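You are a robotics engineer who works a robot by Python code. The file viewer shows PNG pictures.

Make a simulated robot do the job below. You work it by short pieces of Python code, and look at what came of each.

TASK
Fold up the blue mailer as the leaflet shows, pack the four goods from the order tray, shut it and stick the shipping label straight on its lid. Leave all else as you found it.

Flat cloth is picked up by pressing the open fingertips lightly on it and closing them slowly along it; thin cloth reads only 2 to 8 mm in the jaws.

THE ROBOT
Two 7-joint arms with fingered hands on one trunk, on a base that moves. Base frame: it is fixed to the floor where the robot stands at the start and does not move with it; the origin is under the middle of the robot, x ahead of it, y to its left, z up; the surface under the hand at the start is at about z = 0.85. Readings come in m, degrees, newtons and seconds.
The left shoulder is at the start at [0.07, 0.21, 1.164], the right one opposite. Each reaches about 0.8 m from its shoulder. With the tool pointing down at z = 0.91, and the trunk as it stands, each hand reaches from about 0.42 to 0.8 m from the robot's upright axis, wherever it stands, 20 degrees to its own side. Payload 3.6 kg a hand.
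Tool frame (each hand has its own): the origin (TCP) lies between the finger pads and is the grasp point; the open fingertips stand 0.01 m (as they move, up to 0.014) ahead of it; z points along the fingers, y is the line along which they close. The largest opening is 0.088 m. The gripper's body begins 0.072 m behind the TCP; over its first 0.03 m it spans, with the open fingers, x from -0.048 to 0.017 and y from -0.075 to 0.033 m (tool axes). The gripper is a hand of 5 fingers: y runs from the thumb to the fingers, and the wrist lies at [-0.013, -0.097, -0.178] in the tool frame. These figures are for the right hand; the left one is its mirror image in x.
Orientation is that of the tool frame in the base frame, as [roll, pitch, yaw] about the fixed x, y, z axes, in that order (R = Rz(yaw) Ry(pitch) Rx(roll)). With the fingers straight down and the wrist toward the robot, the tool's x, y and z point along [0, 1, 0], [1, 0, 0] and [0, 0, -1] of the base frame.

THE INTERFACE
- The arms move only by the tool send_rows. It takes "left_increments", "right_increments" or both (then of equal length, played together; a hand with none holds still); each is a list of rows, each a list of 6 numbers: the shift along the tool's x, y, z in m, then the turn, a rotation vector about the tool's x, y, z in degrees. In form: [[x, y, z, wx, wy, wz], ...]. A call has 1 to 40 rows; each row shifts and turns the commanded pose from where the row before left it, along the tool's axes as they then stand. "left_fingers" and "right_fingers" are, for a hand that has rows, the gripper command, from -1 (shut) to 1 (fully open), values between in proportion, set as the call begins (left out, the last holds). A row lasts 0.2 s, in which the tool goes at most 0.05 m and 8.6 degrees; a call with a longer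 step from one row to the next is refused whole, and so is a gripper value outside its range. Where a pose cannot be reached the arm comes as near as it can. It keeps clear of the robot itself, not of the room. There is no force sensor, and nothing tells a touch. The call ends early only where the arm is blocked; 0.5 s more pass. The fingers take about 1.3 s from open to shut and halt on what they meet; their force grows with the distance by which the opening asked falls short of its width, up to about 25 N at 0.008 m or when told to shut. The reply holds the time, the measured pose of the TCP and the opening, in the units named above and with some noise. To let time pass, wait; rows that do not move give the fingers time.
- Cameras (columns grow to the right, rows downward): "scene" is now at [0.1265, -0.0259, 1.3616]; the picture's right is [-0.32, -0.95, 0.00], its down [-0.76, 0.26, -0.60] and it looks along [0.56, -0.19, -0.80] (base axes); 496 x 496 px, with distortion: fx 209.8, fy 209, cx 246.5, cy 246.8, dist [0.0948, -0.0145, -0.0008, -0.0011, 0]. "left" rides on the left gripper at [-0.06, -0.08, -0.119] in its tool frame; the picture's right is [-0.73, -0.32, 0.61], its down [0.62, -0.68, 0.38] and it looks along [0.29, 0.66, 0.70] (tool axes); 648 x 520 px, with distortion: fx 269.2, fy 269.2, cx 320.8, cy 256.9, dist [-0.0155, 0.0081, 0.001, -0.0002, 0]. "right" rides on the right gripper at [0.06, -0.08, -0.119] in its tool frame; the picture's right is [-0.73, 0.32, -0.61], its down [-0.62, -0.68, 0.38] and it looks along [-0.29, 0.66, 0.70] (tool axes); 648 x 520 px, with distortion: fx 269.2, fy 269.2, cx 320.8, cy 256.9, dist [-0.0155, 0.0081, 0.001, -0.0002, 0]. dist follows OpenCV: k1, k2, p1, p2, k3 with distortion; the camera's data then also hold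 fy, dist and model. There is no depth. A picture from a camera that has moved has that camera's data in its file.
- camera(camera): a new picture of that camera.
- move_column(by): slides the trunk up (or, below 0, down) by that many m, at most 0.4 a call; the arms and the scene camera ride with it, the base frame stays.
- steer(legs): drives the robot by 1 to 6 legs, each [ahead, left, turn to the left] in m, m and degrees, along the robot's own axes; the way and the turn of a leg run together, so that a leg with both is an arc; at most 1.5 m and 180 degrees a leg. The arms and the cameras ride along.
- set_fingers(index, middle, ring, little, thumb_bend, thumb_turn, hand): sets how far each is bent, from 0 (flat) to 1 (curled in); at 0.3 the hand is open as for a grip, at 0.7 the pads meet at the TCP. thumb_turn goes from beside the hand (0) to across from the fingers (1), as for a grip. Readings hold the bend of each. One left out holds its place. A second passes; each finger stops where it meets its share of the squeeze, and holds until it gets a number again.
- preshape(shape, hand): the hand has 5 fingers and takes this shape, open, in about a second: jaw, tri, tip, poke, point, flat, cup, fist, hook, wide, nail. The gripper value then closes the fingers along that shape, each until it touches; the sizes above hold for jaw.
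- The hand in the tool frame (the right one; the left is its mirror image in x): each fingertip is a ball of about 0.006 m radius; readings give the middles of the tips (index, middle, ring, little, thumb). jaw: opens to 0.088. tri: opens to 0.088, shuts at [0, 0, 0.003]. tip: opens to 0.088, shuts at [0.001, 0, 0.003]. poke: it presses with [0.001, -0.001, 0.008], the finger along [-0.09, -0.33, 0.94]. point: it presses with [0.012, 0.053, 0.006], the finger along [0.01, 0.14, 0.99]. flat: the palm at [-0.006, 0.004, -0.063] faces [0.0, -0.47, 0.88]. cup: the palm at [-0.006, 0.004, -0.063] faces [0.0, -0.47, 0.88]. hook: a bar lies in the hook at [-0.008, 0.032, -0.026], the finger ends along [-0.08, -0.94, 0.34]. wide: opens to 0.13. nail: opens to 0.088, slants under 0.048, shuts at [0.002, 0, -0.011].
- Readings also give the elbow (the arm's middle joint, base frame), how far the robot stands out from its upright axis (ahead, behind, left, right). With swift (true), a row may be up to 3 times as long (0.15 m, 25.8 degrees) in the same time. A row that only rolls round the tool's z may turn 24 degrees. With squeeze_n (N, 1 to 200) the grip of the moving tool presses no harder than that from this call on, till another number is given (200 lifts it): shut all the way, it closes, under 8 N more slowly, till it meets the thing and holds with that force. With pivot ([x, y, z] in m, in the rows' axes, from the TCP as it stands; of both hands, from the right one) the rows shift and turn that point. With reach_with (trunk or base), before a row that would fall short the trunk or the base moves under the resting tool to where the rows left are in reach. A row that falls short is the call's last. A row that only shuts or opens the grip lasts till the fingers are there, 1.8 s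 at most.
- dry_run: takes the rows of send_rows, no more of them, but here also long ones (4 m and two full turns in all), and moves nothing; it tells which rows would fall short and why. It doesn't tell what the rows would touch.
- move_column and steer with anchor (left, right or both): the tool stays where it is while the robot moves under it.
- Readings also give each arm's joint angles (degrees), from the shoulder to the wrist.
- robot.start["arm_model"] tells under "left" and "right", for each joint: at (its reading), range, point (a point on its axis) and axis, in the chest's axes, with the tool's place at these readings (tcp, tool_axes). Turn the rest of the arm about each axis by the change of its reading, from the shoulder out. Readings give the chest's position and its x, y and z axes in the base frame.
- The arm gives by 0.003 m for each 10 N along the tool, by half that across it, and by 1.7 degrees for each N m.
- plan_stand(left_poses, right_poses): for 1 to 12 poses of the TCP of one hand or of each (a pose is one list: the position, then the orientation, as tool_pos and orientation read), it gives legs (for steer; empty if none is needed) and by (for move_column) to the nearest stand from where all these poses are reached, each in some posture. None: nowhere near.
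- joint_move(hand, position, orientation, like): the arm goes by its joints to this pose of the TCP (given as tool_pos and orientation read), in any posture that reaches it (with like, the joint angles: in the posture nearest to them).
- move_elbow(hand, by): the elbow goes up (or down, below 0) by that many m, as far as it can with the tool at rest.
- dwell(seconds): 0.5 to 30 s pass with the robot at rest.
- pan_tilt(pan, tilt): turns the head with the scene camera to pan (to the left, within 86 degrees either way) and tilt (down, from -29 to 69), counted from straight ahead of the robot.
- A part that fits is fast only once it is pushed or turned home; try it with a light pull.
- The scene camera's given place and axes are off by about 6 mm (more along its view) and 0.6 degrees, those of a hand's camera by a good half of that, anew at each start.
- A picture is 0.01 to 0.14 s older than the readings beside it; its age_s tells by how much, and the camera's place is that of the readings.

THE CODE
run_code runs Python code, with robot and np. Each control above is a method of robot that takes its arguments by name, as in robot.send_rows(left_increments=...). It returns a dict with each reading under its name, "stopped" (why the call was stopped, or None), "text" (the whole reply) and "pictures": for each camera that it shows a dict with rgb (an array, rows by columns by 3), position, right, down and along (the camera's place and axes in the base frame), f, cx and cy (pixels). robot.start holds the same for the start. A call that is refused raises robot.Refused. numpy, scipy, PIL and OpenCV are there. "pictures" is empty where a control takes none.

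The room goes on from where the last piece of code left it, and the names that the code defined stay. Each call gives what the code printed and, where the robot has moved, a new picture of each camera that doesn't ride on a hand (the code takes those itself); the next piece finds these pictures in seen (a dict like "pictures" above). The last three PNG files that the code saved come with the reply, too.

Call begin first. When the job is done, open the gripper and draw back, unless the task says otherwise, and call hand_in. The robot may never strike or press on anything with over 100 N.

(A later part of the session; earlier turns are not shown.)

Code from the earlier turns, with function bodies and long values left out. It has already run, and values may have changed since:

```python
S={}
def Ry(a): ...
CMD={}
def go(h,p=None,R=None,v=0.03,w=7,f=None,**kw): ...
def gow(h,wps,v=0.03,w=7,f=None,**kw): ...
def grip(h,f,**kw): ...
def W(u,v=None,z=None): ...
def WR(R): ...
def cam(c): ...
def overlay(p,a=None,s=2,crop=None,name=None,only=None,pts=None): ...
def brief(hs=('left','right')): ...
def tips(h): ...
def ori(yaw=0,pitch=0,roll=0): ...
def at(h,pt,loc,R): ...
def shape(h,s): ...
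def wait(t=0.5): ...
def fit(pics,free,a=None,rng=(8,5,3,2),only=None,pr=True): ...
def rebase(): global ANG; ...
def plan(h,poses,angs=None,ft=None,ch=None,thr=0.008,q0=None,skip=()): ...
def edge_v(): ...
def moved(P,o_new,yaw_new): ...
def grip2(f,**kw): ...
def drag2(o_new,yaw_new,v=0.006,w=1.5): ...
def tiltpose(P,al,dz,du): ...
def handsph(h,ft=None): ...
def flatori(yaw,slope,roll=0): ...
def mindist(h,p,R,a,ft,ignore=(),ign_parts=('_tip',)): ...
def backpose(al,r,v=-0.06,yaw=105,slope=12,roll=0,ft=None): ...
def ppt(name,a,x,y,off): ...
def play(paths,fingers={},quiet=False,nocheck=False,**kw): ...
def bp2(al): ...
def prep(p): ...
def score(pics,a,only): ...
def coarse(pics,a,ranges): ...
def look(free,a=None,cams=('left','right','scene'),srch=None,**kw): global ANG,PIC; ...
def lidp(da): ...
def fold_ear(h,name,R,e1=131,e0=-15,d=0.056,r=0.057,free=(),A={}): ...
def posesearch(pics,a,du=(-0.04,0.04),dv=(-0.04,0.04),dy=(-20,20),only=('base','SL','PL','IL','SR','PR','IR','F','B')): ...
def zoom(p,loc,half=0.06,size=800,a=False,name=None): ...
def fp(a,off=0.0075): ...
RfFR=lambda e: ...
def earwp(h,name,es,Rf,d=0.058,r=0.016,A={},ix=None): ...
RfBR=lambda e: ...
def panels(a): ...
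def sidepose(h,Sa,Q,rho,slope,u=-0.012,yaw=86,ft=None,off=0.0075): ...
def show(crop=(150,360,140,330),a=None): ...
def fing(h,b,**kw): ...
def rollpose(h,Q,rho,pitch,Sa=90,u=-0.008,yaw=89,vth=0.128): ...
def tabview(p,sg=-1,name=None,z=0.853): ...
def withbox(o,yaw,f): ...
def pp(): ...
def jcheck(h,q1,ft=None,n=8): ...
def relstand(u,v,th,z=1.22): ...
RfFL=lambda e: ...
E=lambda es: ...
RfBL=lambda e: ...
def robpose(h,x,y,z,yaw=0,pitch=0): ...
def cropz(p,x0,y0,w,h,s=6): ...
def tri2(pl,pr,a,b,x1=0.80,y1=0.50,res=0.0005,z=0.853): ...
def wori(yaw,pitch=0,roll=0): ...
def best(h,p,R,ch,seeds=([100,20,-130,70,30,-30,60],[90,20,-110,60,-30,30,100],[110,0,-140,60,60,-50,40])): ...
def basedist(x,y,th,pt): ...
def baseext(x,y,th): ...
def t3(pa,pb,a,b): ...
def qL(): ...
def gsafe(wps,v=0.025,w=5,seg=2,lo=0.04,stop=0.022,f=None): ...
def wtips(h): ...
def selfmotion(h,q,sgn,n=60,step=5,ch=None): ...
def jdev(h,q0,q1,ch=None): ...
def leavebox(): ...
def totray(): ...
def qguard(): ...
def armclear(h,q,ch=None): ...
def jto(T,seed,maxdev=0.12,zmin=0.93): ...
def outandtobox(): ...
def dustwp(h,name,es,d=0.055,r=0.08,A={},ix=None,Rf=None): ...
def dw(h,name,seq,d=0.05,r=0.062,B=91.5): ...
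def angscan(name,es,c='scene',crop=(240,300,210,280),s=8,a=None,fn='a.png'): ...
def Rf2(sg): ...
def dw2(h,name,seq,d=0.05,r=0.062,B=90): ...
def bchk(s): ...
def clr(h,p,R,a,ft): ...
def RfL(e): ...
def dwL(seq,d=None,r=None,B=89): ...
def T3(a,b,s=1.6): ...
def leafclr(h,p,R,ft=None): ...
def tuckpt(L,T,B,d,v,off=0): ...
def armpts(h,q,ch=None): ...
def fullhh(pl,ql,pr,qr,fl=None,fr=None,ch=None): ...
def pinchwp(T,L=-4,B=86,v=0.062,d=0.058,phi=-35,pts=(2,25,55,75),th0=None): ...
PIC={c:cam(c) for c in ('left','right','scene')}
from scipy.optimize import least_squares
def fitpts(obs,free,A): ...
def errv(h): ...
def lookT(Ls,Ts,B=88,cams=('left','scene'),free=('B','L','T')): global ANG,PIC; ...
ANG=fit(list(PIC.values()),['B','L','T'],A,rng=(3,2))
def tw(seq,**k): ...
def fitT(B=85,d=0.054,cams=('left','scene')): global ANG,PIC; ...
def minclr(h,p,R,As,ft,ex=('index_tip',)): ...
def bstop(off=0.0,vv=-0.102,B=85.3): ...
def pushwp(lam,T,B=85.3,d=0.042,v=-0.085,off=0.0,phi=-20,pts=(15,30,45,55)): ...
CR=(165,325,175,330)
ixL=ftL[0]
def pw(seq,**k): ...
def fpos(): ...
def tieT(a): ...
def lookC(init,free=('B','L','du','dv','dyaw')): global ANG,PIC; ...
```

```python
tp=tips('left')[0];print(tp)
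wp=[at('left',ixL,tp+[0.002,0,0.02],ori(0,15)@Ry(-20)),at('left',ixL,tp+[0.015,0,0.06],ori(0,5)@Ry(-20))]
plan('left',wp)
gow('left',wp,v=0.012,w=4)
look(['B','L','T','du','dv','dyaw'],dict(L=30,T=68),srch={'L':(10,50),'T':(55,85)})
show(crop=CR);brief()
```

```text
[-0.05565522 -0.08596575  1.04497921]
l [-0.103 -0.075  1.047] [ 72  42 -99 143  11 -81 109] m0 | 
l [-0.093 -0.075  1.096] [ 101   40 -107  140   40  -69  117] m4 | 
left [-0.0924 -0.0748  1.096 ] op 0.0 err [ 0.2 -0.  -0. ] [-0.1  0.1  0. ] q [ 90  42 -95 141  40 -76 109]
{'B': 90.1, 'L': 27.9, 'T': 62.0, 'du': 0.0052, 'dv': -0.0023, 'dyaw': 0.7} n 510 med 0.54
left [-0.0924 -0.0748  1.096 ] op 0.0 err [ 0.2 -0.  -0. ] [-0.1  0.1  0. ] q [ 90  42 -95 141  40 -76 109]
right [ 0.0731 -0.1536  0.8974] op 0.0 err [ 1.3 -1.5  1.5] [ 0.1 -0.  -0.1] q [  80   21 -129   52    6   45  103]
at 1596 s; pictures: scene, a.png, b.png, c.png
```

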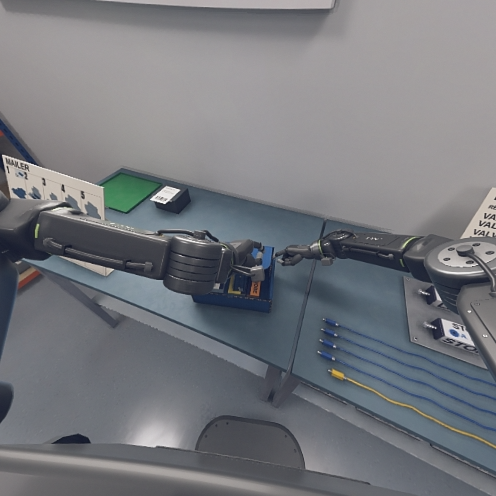

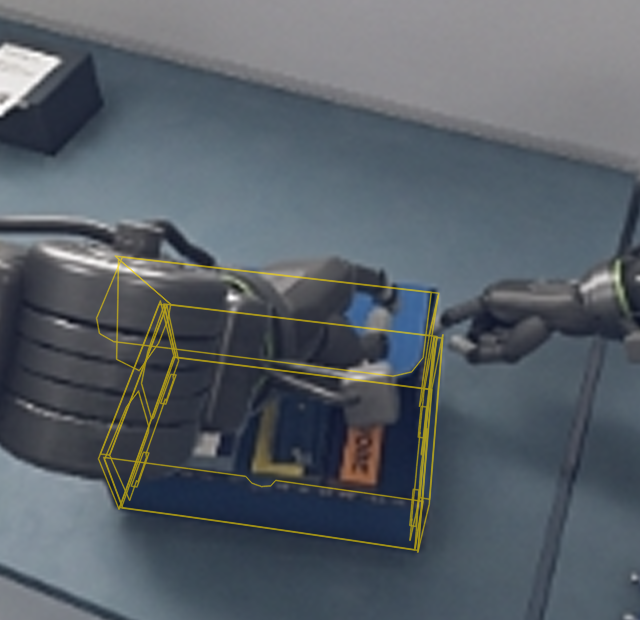

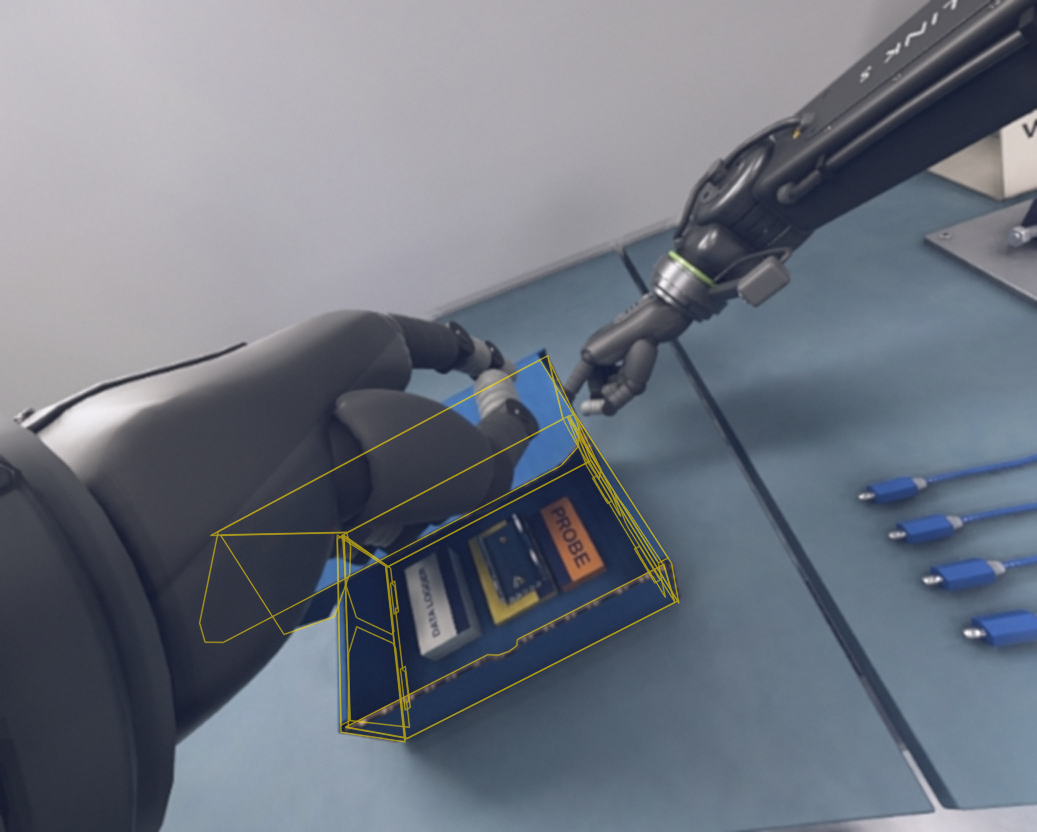

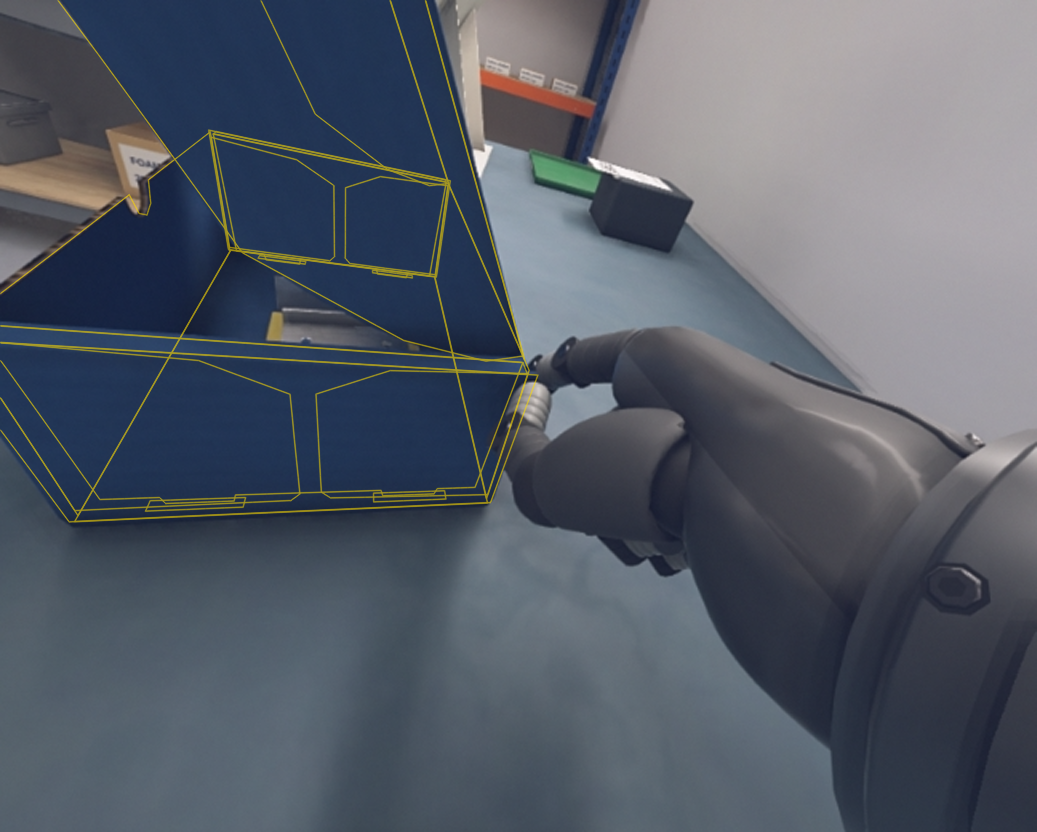

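```python
ANG.update(du=0.0042,dv=-0.002,dyaw=0.7);rebase();Rb=WR(np.eye(3))
go('left',W(-0.06,-0.07,1.12),ori(0,0)@Ry(-20))
shape('left','tip');grip('left',-0.09)
ftV=np.array(S['left_fingertips']);print(ftV.round(4),S['left_opening'])
def vwp(lam,T=107,de=0.0,dn=0.0,v=-0.078,B=90,d=0.04,phi=-20,r=0.0068):
    o,e,s_,n=panels(dict(ANG,B=B,L=lam+90-B))['L'][0]
    c,s=np.cos(np.radians(T)),np.sin(np.radians(T))
    th=np.array([0.15+d*c+r*s,d*s-r*c]);D=np.linalg.norm(ftV[0]-ftV[4])
    dn_=th[1]+r;ix=np.array([th[0]-np.sqrt(D*D-dn_*dn_),-r])
    P=lambda x:o+(x[0]+de)*e+(x[1]+dn)*n+v*s_
    y=P(ix)-P(th);pt=np.degrees(np.arctan2(y[2],y[0]))
    return at('left',(ftV[0]+ftV[4])/2,(P(ix)+P(th))/2,ori(ANG['dyaw'],pt)@Ry(phi))
SEQ=[((28,107,0.035,-0.035),(28,63)),((28,107,0.03,-0.02),(28,63)),((36,107,0.016,-0.008),(38,82)),((46,100,0,0),(46,100)),((55,106,0,0),(55,106)),((61,107,0,0),(61,107)),((67,106,0,0),(67,106))]
q=None
for a,(l,t) in SEQ:
    q=plan('left',[vwp(*a)],[dict(B=90,L=l,T=t)],None,None,thr=0.012,q0=q)
look(['B','L','T','du','dv','dyaw'],dict(L=28,T=63))
show(crop=CR)
```

```text
BOX {'o': array([ 0.42350785, -0.43968478,  0.        ]), 'yaw': 19.472789640932124}
left [-0.0586 -0.0701  1.1201] op 0.0 err [ 1.4 -0.1  0.1] [ 0.2  0.1 -0.3] q [ 97  41 -95 130  55 -69 102]
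[[ 0.      0.0229  0.0023]
 [ 0.0078 -0.0026 -0.0403]
 [ 0.0202 -0.0062 -0.0471]
 [ 0.031  -0.0065 -0.0519]
 [ 0.0002 -0.0241  0.0013]] 0.0369
code256:9: RuntimeWarning: invalid value encountered in sqrt
  dn_=th[1]+r;ix=np.array([th[0]-np.sqrt(D*D-dn_*dn_),-r])
numpy/linalg/_linalg.py:2431: RuntimeWarning: invalid value encountered in det
  r = _umath_linalg.det(a, signature=signature)
Traceback (most recent call last):
  File "code256", line 16, in <module>
    q=plan('left',[vwp(*a)],[dict(B=90,L=l,T=t)],None,None,thr=0.012,q0=q)
  File "code37", line 45, in plan
    q,e,m=ik(h,p,R,q,ch,wq=0.00002)
          ~~^^^^^^^^^^^^^^^^^^^^^^^
  File "code15", line 23, in ik
    s=least_squares(f,np.clip(q0,rg[:,0]+.1,rg[:,1]-.1),bounds=(rg[:,0],rg[:,1]),x_scale=50,max_nfev=60)
  File "code15", line 22, in f
    return np.r_[(P-p),0.2*Rot.from_matrix(Q@R.T).as_rotvec(),wl*((q-mid)/hw)**4,wq*(q-q0)]
                           ~~~~~~~~~~~~~~~^^^^^^^
numpy.linalg.LinAlgError: SVD did not converge
at 1599 s; pictures: scene
```

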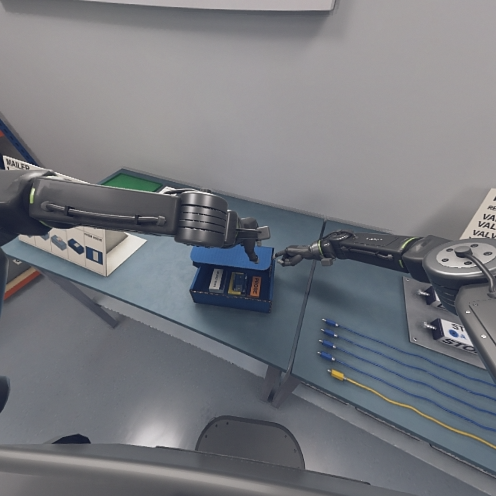

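```python
grip('left',-0.02);wait(0.5)
ftV=np.array(S['left_fingertips']);print(ftV.round(4),S['left_opening'],np.linalg.norm(ftV[0]-ftV[4]))
q=None
for a,(l,t) in SEQ:
    q=plan('left',[vwp(*a)],[dict(B=90,L=l,T=t)],None,None,thr=0.012,q0=q)
look(['B','L','T','du','dv','dyaw'],dict(L=28,T=63))
show(crop=CR)
```

```text
[[ 0.0007  0.0272  0.0026]
 [ 0.007  -0.0032 -0.0391]
 [ 0.0202 -0.0062 -0.0471]
 [ 0.031  -0.0065 -0.0519]
 [-0.0001 -0.0281  0.0024]] 0.0426 0.05530614794035109
l [ 0.016 -0.077  1.084] [  96   34 -101  110   60  -58   92] m23 | 
l [ 0.005 -0.077  1.073] [  96   35 -103  113   57  -57   95] m24 | thumb_tip/T:6
l [-0.016 -0.077  1.043] [  89   36 -104  121   37  -61  106] m20 | thumb_tip/T:1 index_tip/L:12
l [-0.033 -0.077  1.012] [  77   38 -103  126   12  -67  111] m14 | middle/T:-3 middle/L:-3 ring/L:-1 ring/T:-1 index_tip/L:-1 thumb_tip/T:0 little/L:1 little/T:1
l [-0.041 -0.077  0.991] [ 58  39 -94 126  -7 -69 104] m12 | middle/T:-6 middle/L:-6 ring/T:-3 ring/L:-3 index_tip/L:-1 thumb_tip/T:0 little/T:0 little/L:0
l [-0.046 -0.077  0.978] [ 40  39 -81 125 -20 -66  96] m15 | middle/L:-6 middle/T:-6 ring/T:-4 ring/L:-4 little/T:-1 little/L:-1 index_tip/L:-1 thumb_tip/T:0
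l [-0.052 -0.077  0.966] [ 26  37 -72 123 -33 -59  92] m21 | middle/T:-6 middle/L:-6 ring/T:-3 ring/L:-3 index_tip/L:-1 thumb_tip/T:0 little/T:0 little/L:0
{'B': 90.5, 'L': 25.9, 'T': 71.1, 'du': 0.0002, 'dv': 0.001, 'dyaw': 0.1} n 599 med 0.52
at 1600 s; pictures: scene, a.png, b.png, c.png
```

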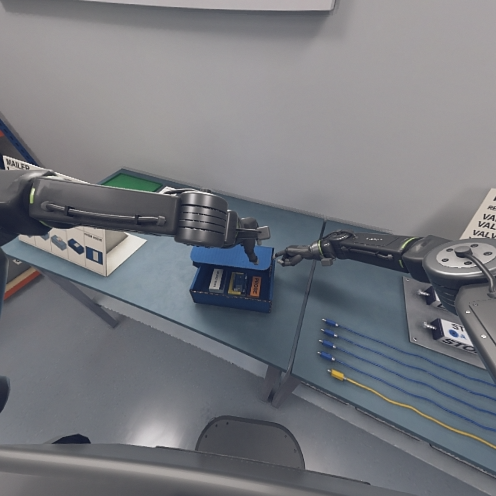

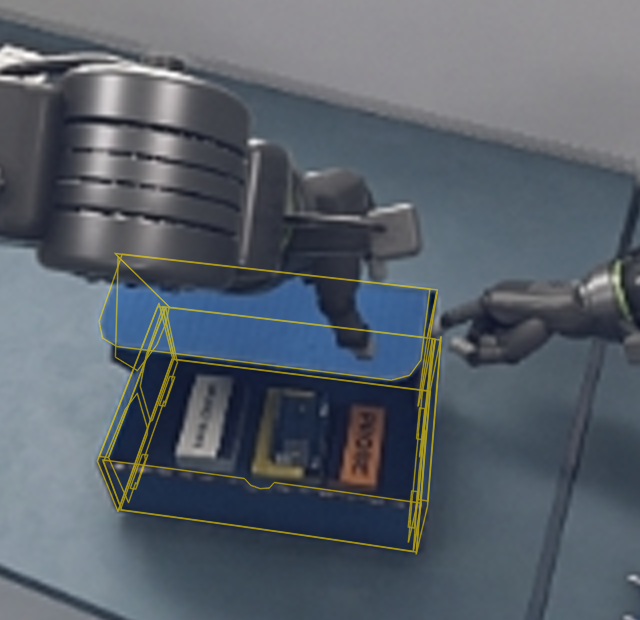

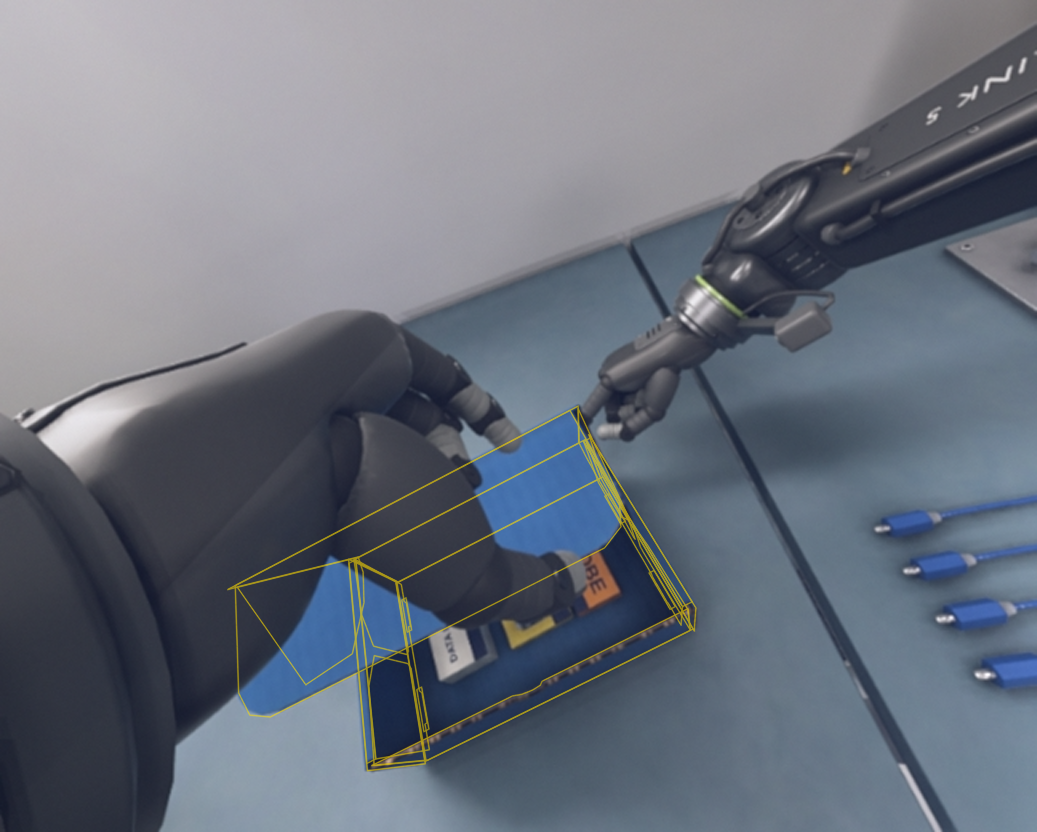

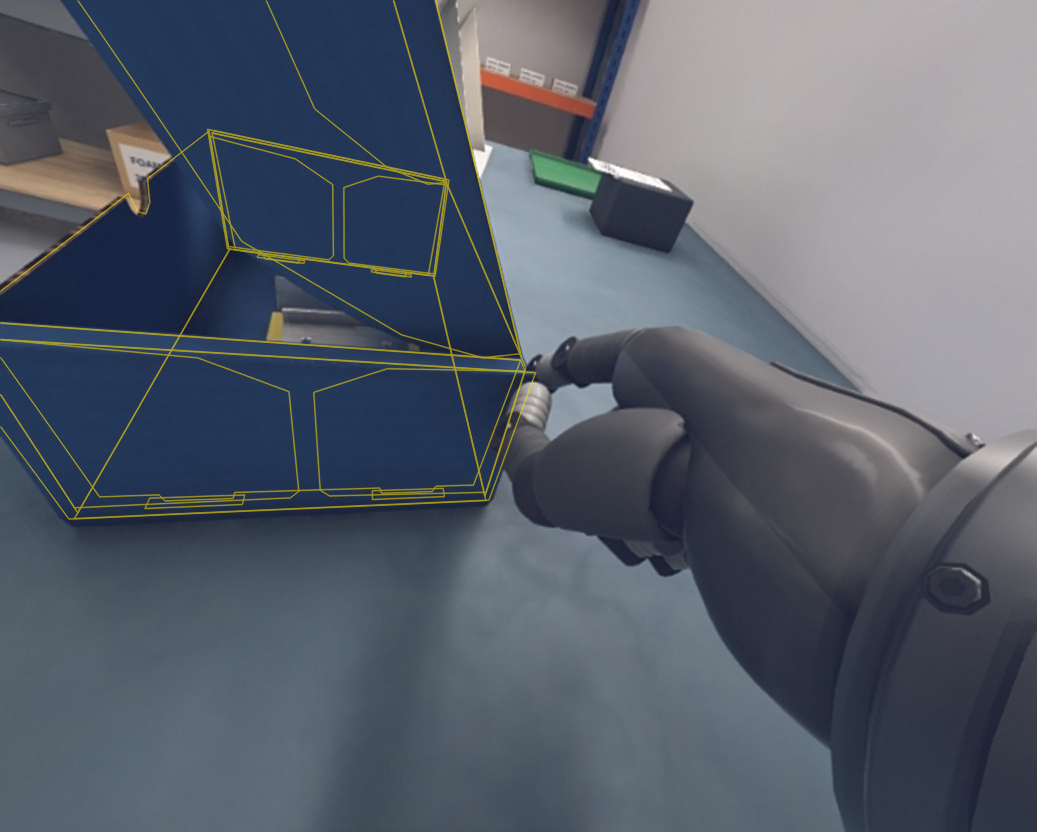

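```python
shape('left','jaw');grip('left',-0.02);wait(0.5)
ftV=np.array(S['left_fingertips']);print(ftV.round(4),S['left_opening'],np.linalg.norm(ftV[0]-ftV[4]))
ftV0=ftV.copy();ftV[0]=(ftV0[0]+ftV0[1])/2;ftV[0][0]=ftV0[4][0]
for phi in (-10,-16):
  q=None
  for a,(l,t) in SEQ:
    q=plan('left',[vwp(*a,phi=phi)],[dict(B=90,L=l,T=t)],None,None,thr=0.012,q0=q)
```

```text
[[-0.0052  0.0266  0.0035]
 [ 0.0091  0.0269  0.0032]
 [ 0.0234  0.0284 -0.0004]
 [ 0.0361  0.0292 -0.0101]
 [ 0.     -0.027   0.0033]] 0.0426 0.053852019460740745
l [ 0.015 -0.076  1.087] [ 103   28 -108  110   60  -62   94] m19 | 
l [ 0.004 -0.076  1.075] [ 105   28 -111  113   58  -61   98] m20 | thumb_tip/T:6
l [-0.017 -0.076  1.045] [ 101   28 -116  121   39  -66  112] m15 | thumb_tip/T:1 middle_tip/L:12
l [-0.034 -0.076  1.014] [  95   26 -121  126   17  -76  123] m5 | middle_tip/L:-1 thumb_tip/T:0 index_tip/L:0 ring_tip/L:1 little_tip/L:5 index/L:10 middle/L:11 little/L:12
l [-0.043 -0.076  0.993] [ 108    4 -146  126   12  -81  156] m0 | middle_tip/L:-1 thumb_tip/T:0 index_tip/L:0 ring_tip/L:1 little_tip/L:5 index/L:10 thumb/T:11 middle/L:12
l [-0.048 -0.076  0.98 ] [ 105    5 -147  125    6  -81  155] ERR 0.020 m0 | middle_tip/L:-1 thumb_tip/T:0 index_tip/L:0 ring_tip/L:1 little_tip/L:5 index/L:10 thumb/T:11 middle/L:12
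l [-0.054 -0.077  0.967] [ 38  34 -87 122 -36 -77  94] m4 | middle_tip/L:-1 thumb_tip/T:0 index_tip/L:0 ring_tip/L:1 little_tip/L:5 index/L:10 thumb_tip/F:11 thumb/T:11
l [ 0.015 -0.076  1.087] [  99   32 -104  112   57  -60   95] m21 | 
l [ 0.004 -0.076  1.075] [  99   33 -106  114   55  -59   98] m22 | thumb_tip/T:6
l [-0.017 -0.076  1.045] [  94   34 -109  122   34  -64  110] m17 | thumb_tip/T:1 middle_tip/L:11
l [-0.034 -0.076  1.014] [  82   35 -109  127   10  -73  115] m8 | middle_tip/L:-1 thumb_tip/T:0 ring_tip/L:0 index_tip/L:0 little_tip/L:3 little/L:10 index/L:10 middle/L:11
l [-0.043 -0.076  0.993] [ 56  37 -92 127 -10 -75 101] m6 | middle_tip/L:-2 thumb_tip/T:0 ring_tip/L:0 index_tip/L:0 little_tip/L:3 little/L:10 index/L:10 middle/L:11
l [-0.048 -0.076  0.98 ] [ 32  36 -74 125 -25 -68  87] m13 | middle_tip/L:-2 thumb_tip/T:0 ring_tip/L:0 index_tip/L:0 little_tip/L:3 little/L:10 index/L:10 middle/L:11
l [-0.054 -0.076  0.966] [ 18  33 -65 123 -39 -59  84] m21 | middle_tip/L:-2 thumb_tip/T:0 ring_tip/L:0 index_tip/L:0 little_tip/L:3 little/L:10 index/L:10 middle/L:11
at 1603 s; pictures: scene
```

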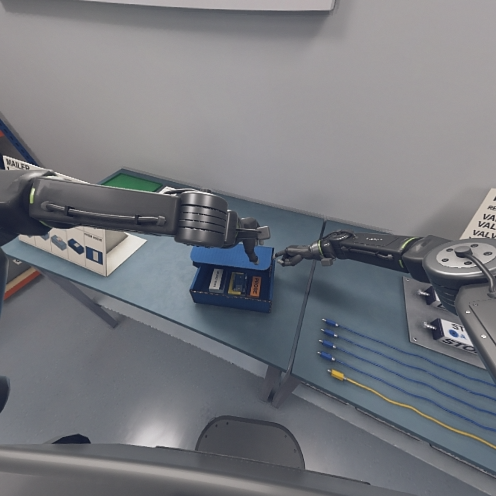

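```python
ftV[0]=[0,0.027,0.0032+0.009*np.tan(np.radians(22))]
def vw(seq,**k): return [vwp(*a,phi=-22,**k) for a in seq]
plan('left',vw([a for a,_ in SEQ]),[dict(B=90,L=l,T=t) for _,(l,t) in SEQ],thr=0.005)
gow('left',vw([(27,107,0.035,-0.035),(27,107,0.03,-0.02)]),v=0.015,w=4)
gow('left',vw([(36,107,0.016,-0.008),(46,100,0,0)]),v=0.008,w=3)
def tieT(a,k=4,r=0.0065):
    tp=tips('left')[k]
    def g(T):
        fr=panels(dict(a,T=T[0]))['T'][0];return [((tp-fr[0])@fr[3]+r)*1000]
    return float(least_squares(g,[a['T']]).x[0])
def fpos():
    P=panels(ANG);fr=P['T'][0];t=tips('left');x=t[4]-fr[0];fl=P['L'][0];y=t[1]-fl[0]
    return 'thumb',np.round([x@fr[1],x@fr[2],x@fr[3]],4),'middle on lid',np.round([y@fl[1],y@fl[3]],4)
lookC(dict(L=46,T=100,B=90))
show(crop=CR);brief()
```

```text
l [ 0.015 -0.075  1.088] [ 94  36 -99 113  56 -57  94] m24 | 
l [ 0.004 -0.075  1.076] [  94   37 -101  115   53  -57   97] m24 | 
l [-0.017 -0.075  1.046] [  86   39 -102  123   32  -60  106] m21 | thumb_tip/T:2
l [-0.034 -0.075  1.015] [  72   40 -100  127    7  -66  109] m15 | middle_tip/L:-1 ring_tip/L:-1 thumb_tip/T:1 index_tip/L:1 little_tip/L:2
l [-0.043 -0.075  0.994] [ 53  41 -90 127 -11 -67 103] m14 | middle_tip/L:-1 ring_tip/L:-1 thumb_tip/T:1 index_tip/L:1 little_tip/L:2
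l [-0.049 -0.075  0.981] [ 38  40 -79 126 -24 -62  97] m18 | middle_tip/L:-1 ring_tip/L:-1 thumb_tip/T:1 index_tip/L:1 little_tip/L:2
l [-0.054 -0.075  0.967] [ 25  38 -72 123 -37 -56  96] m21 | middle_tip/L:-1 ring_tip/L:-1 thumb_tip/T:1 index_tip/L:1 little_tip/L:2
left [ 0.0089 -0.074   1.0765] op 0.0426 err [ 2.1  1.  -1. ] [ 0.1 -0.1 -0.3] q [ 91  37 -98 114  55 -58  94]
left [-0.0354 -0.0753  1.0158] op 0.0432 err [-0.9 -0.2  1. ] [-0.4  0.2 -0.5] q [  76   40 -103  128    8  -66  112]
{'B': 90.4, 'L': 46.5, 'du': 0.0007, 'dv': -0.0012, 'dyaw': 0.2} n 347 med 0.54
T 93.2 finger ('thumb', array([ 0.0385, -0.0742, -0.0065]), 'middle on lid', array([ 0.1234, -0.0076])) tuck tip [array([-0.0786, -0.0896,  0.9749]), array([-0.0793,  0.0864,  0.9749])] F top [array([-0.0753, -0.0896,  0.929 ]), array([-0.0761,  0.0864,  0.929 ])]
left [-0.0354 -0.0753  1.0158] op 0.0432 err [-0.9 -0.2  1. ] [-0.4  0.2 -0.5] q [  76   40 -103  128    8  -66  112]
right [ 0.0667 -0.1522  0.8977] op 0.0805 err [ 0.9 -1.3  1.8] [ 0.1 -0.  -0.1] q [  80   21 -129   51    6   46  103]
at 1608 s; pictures: scene, a.png, b.png, c.png
```

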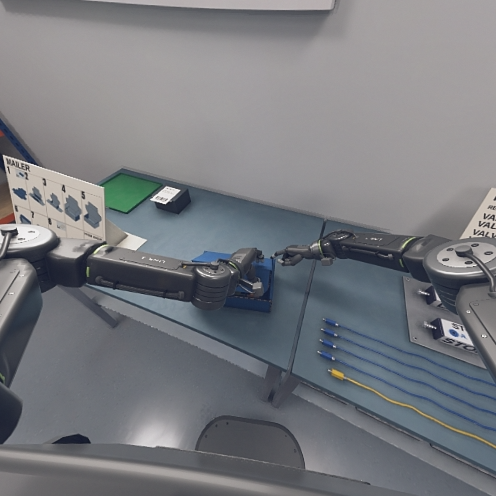

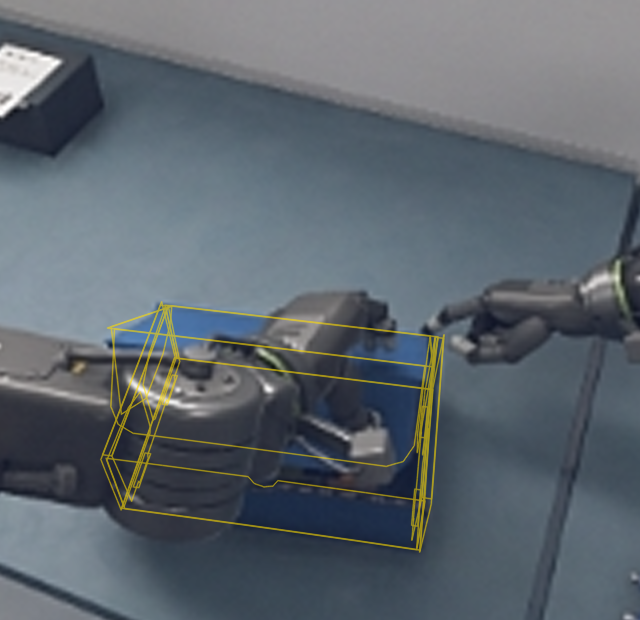

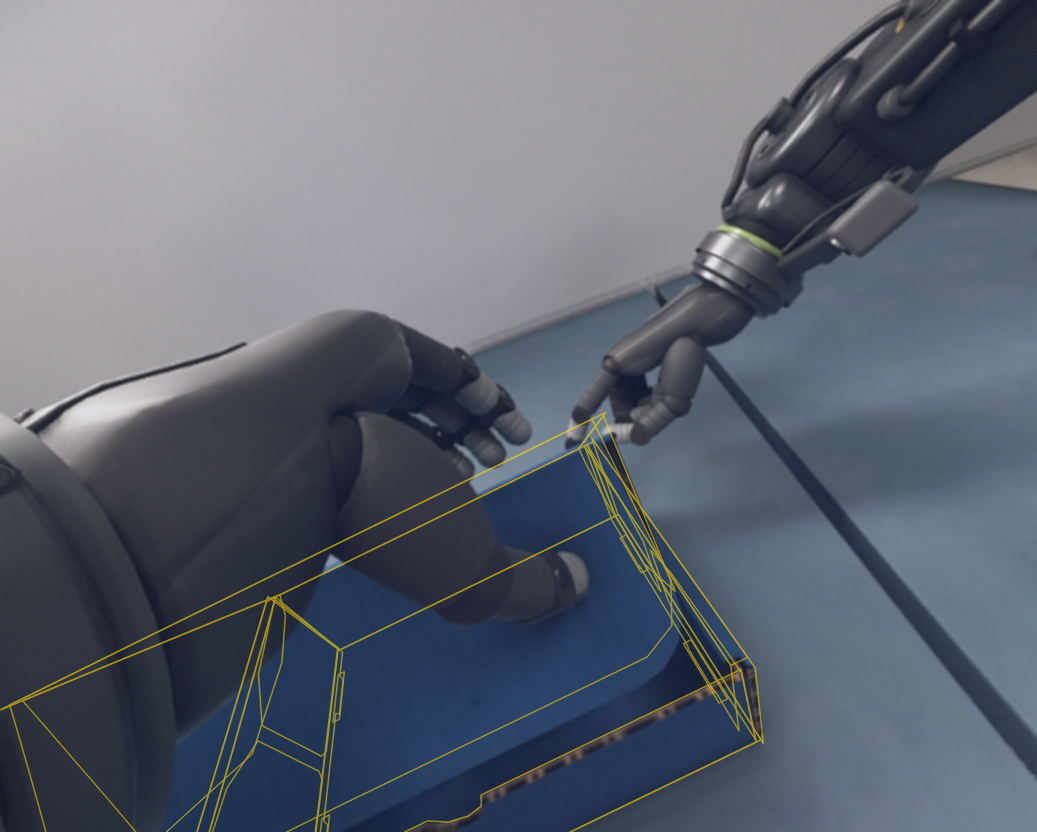

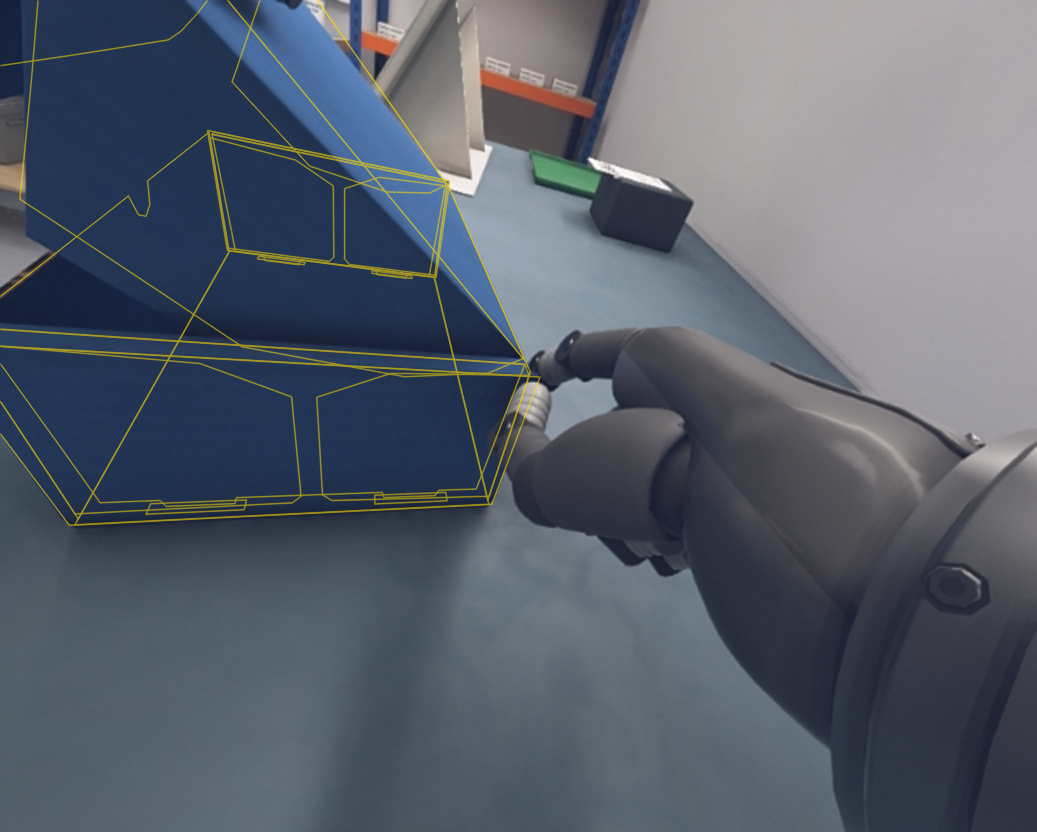

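```python
def lookD(L,T):
    global ANG,PIC
    PIC={c:cam(c) for c in ('left','right','scene')}
    a=coarse(list(PIC.values()),dict(ANG,L=L,T=T),{'L':(L-8,L+8),'T':(T-12,T+12)})
    ANG=fit(list(PIC.values()),['B','L','T','du','dv','dyaw'],a,rng=(4,3,2))
    print('tieT',round(tieT(ANG),1),fpos(),'\n tuck tip',[np.round(ppt('T',{},0.072,v,0),4) for v in (-0.088,0.088)],'F top',[np.round(ppt('F',{},0.078,v,0),4) for v in (-0.088,0.088)])
ANG.update(dv=0,du=0.0005,B=90)
lookD(51,92)
show(crop=CR)
```

```text
{'B': 90.4, 'L': 49.2, 'T': 91.5, 'du': 0.0007, 'dv': -0.001, 'dyaw': 0.3} n 419 med 0.41
tieT 90.9 ('thumb', array([ 0.0313, -0.0745, -0.0068]), 'middle on lid', array([ 0.1229, -0.0134])) 
 tuck tip [array([-0.0824, -0.0894,  0.9688]), array([-0.0832,  0.0866,  0.9688])] F top [array([-0.0753, -0.0894,  0.929 ]), array([-0.0761,  0.0866,  0.929 ])]
at 1608 s; pictures: a.png, b.png, c.png
```

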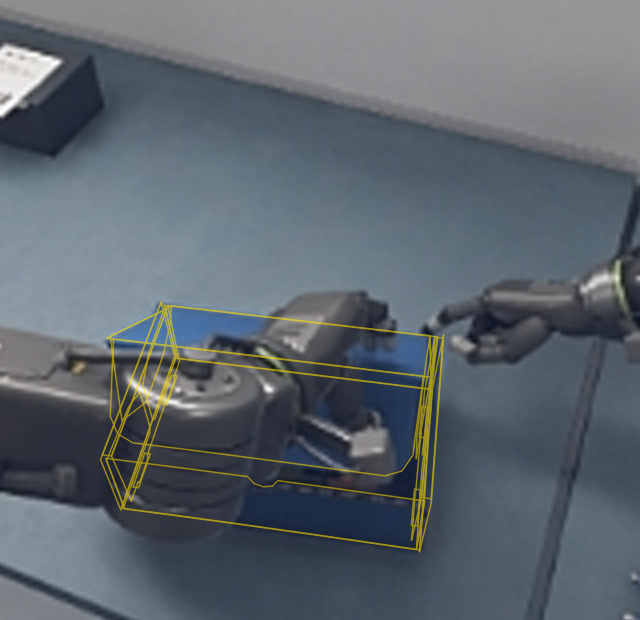

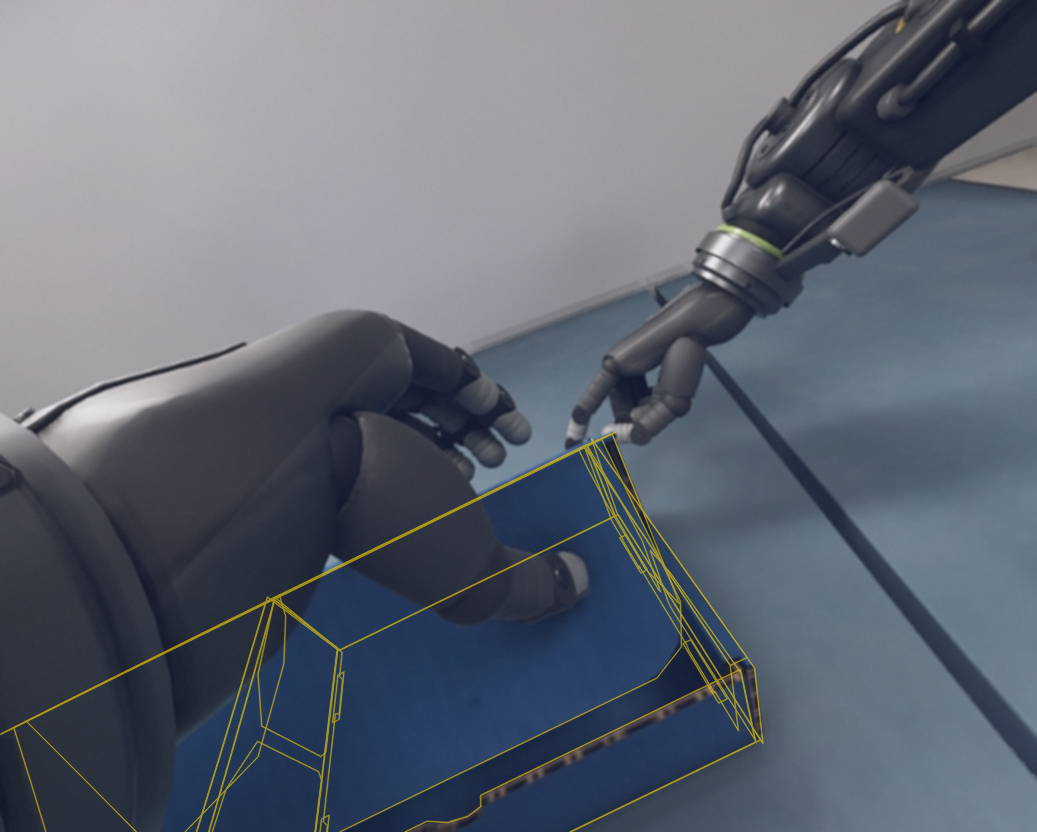

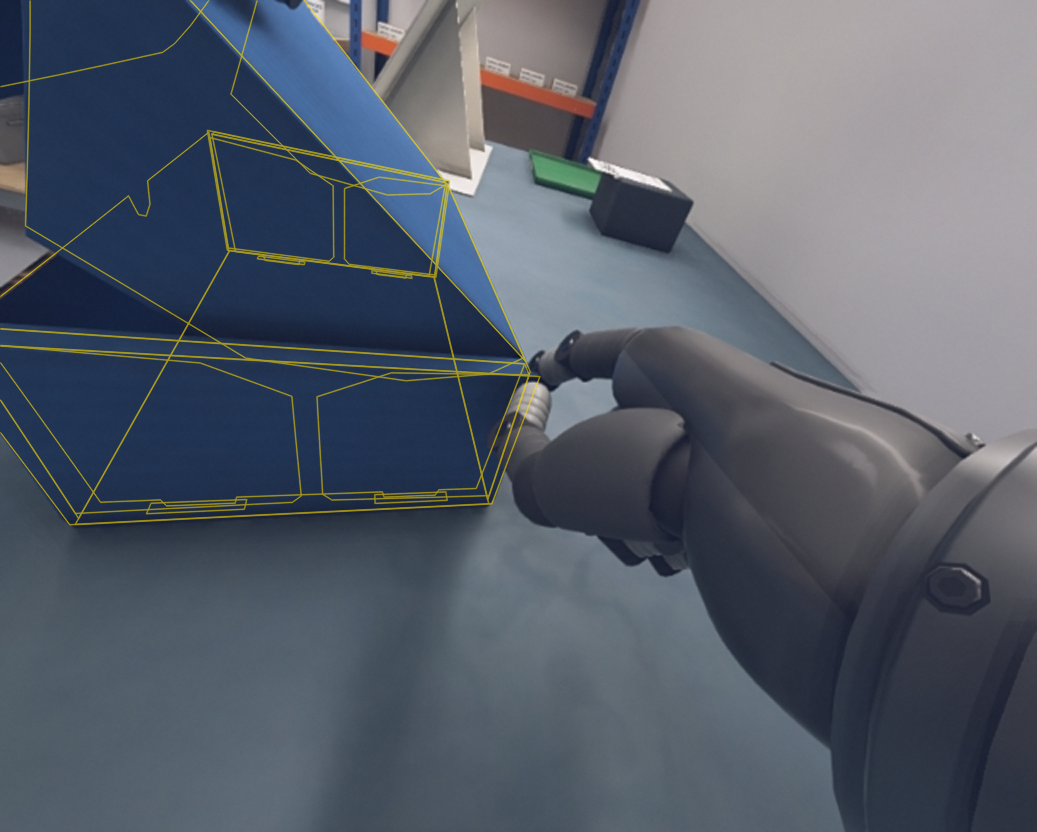

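```python
def tstep(lam,T,v=0.006):
    P=panels(ANG);fr=P['T'][0];t=tips('left')[4];x=t-fr[0];c=[x@fr[1],x@fr[2],x@fr[3]]
    tg=ppt('T',dict(L=lam+90-ANG['B'],T=T),*c);R=vwp(lam,105,phi=-22)[1]
    p,R0=CMD['left'];ft=np.array(S['left_fingertips'][4])
    newp=p+R0@ft+Rb@(tg-t)-R@ft
    print('thumb step',np.round((tg-t)*1000,1));go('left',newp,R,v=v,w=3)
tstep(54,103)
lookD(54,101)
show(crop=CR);brief()
```

```text
thumb step [ -0.7  -0.  -15.2]
left [-0.0381 -0.0755  1.0028] op 0.0431 err [-1.2 -0.5 -0.2] [-0.2  0.2 -0.3] q [  71   40 -106  128   -7  -68  116]
{'B': 89.9, 'L': 54.2, 'T': 100.4, 'du': 0.0011, 'dv': -0.0012, 'dyaw': 0.3} n 385 med 0.45
tieT 102.4 ('thumb', array([ 0.0324, -0.0753, -0.0054]), 'middle on lid', array([ 0.1194, -0.013 ])) 
 tuck tip [array([-0.0744, -0.0896,  0.9506]), array([-0.0752,  0.0864,  0.9506])] F top [array([-0.0749, -0.0896,  0.929 ]), array([-0.0757,  0.0864,  0.929 ])]
left [-0.0381 -0.0755  1.0028] op 0.0431 err [-1.2 -0.5 -0.2] [-0.2  0.2 -0.3] q [  71   40 -106  128   -7  -68  116]
right [ 0.0669 -0.1527  0.8979] op 0.0 err [ 1.2 -1.7  2. ] [ 0.1 -0.  -0.3] q [  80   21 -129   51    6   46  103]
at 1609 s; pictures: scene, a.png, b.png, c.png
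```

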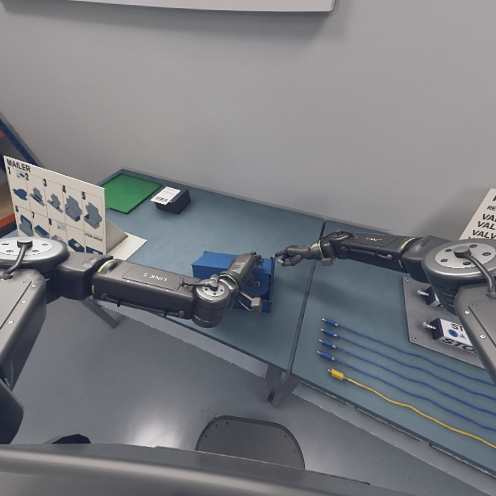

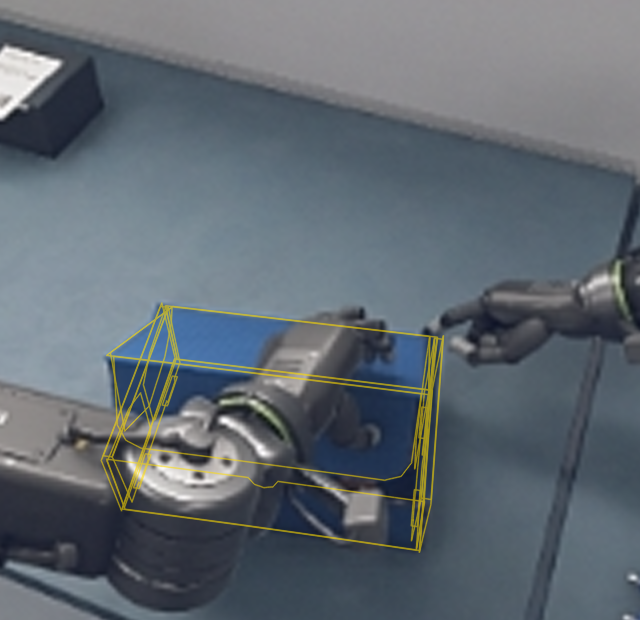

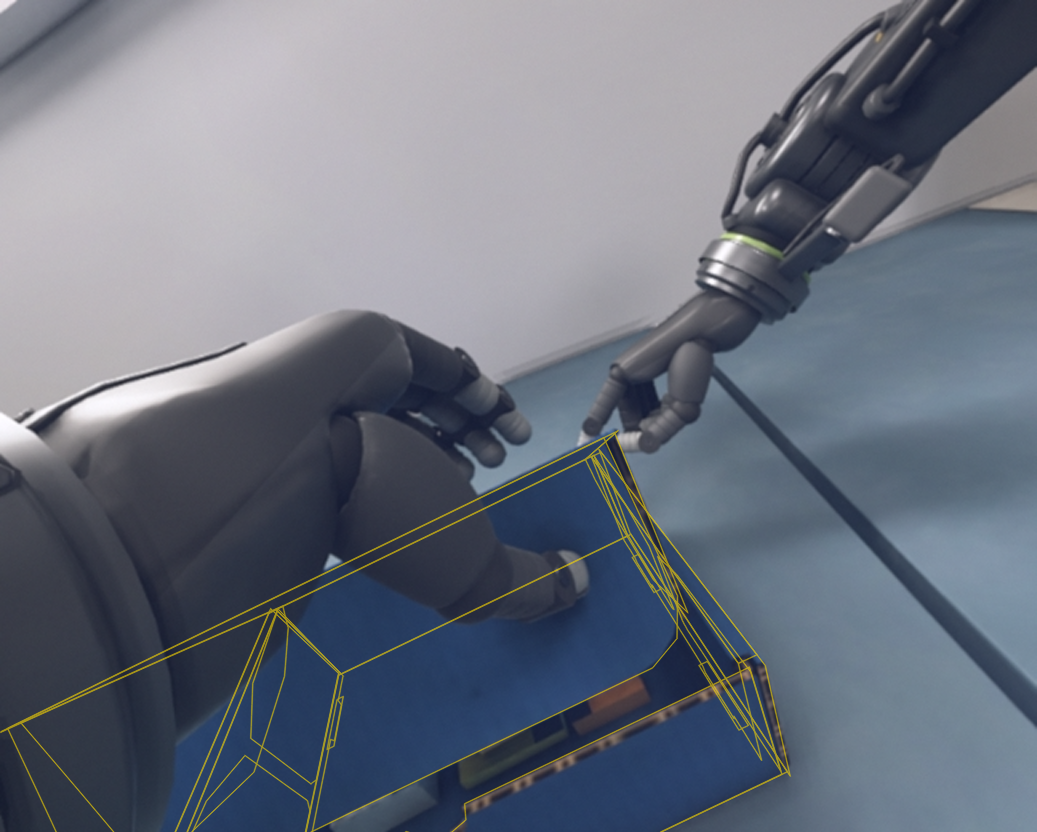

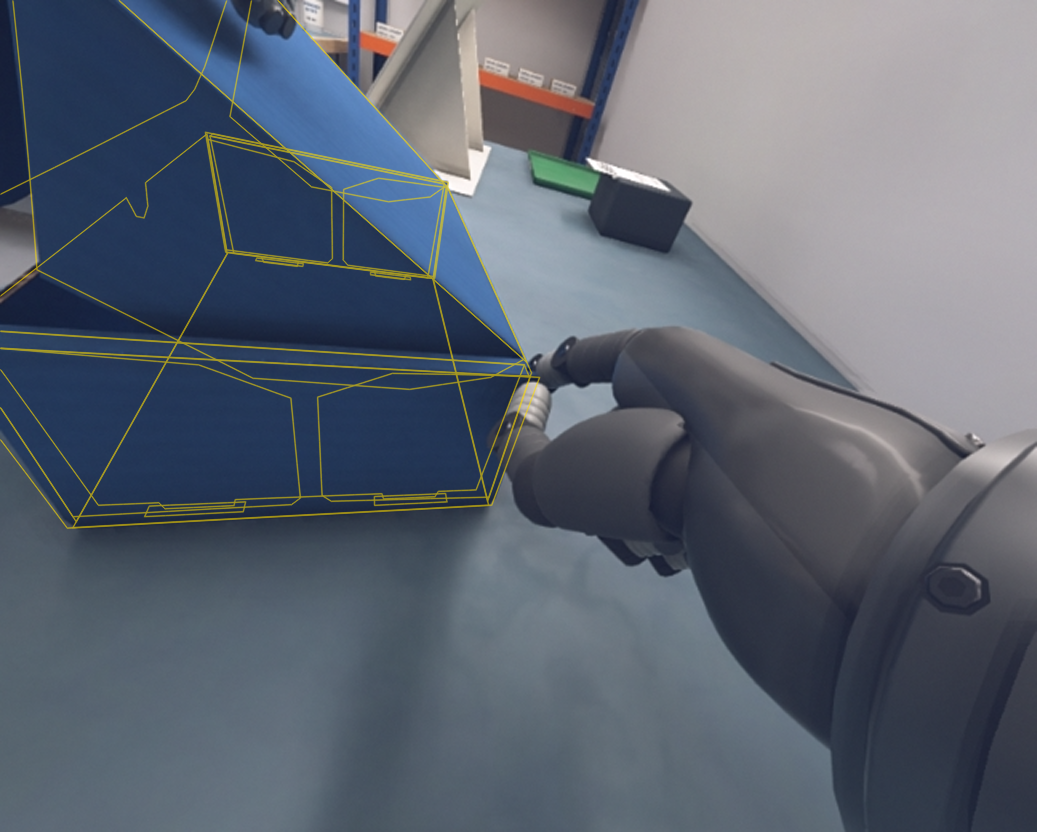

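```python
print(ppt('T',dict(L=58,T=106),0.072,0,0))
tstep(58,106)
lookD(58,105)
show(crop=CR);brief()
```

```text
[-0.06929464 -0.00152514  0.93803492]
thumb step [ -1.   -0.  -11.3]
left [-0.0406 -0.0764  0.9931] op 0.0439 err [-1.6 -1.4 -0.3] [-0.3  0.1 -0.3] q [  68   39 -107  127  -15  -69  117]
{'B': 88.9, 'L': 59.8, 'T': 101.9, 'du': 0.0002, 'dv': -0.0005, 'dyaw': 0.4} n 390 med 0.51
tieT 104.7 ('thumb', array([ 0.0322, -0.0771, -0.0049]), 'middle on lid', array([ 0.117 , -0.0141])) 
 tuck tip [array([-0.0732, -0.0891,  0.9375]), array([-0.0746,  0.0869,  0.9375])] F top [array([-0.0755, -0.0891,  0.929 ]), array([-0.0769,  0.0869,  0.929 ])]
left [-0.0406 -0.0764  0.9931] op 0.0439 err [-1.6 -1.4 -0.3] [-0.3  0.1 -0.3] q [  68   39 -107  127  -15  -69  117]
right [ 0.0671 -0.1523  0.898 ] op 0.0 err [ 1.3 -1.3  2.1] [ 0.1 -0.  -0.3] q [  80   21 -129   51    6   46  103]
at 1610 s; pictures: scene, a.png, b.png, c.png
```

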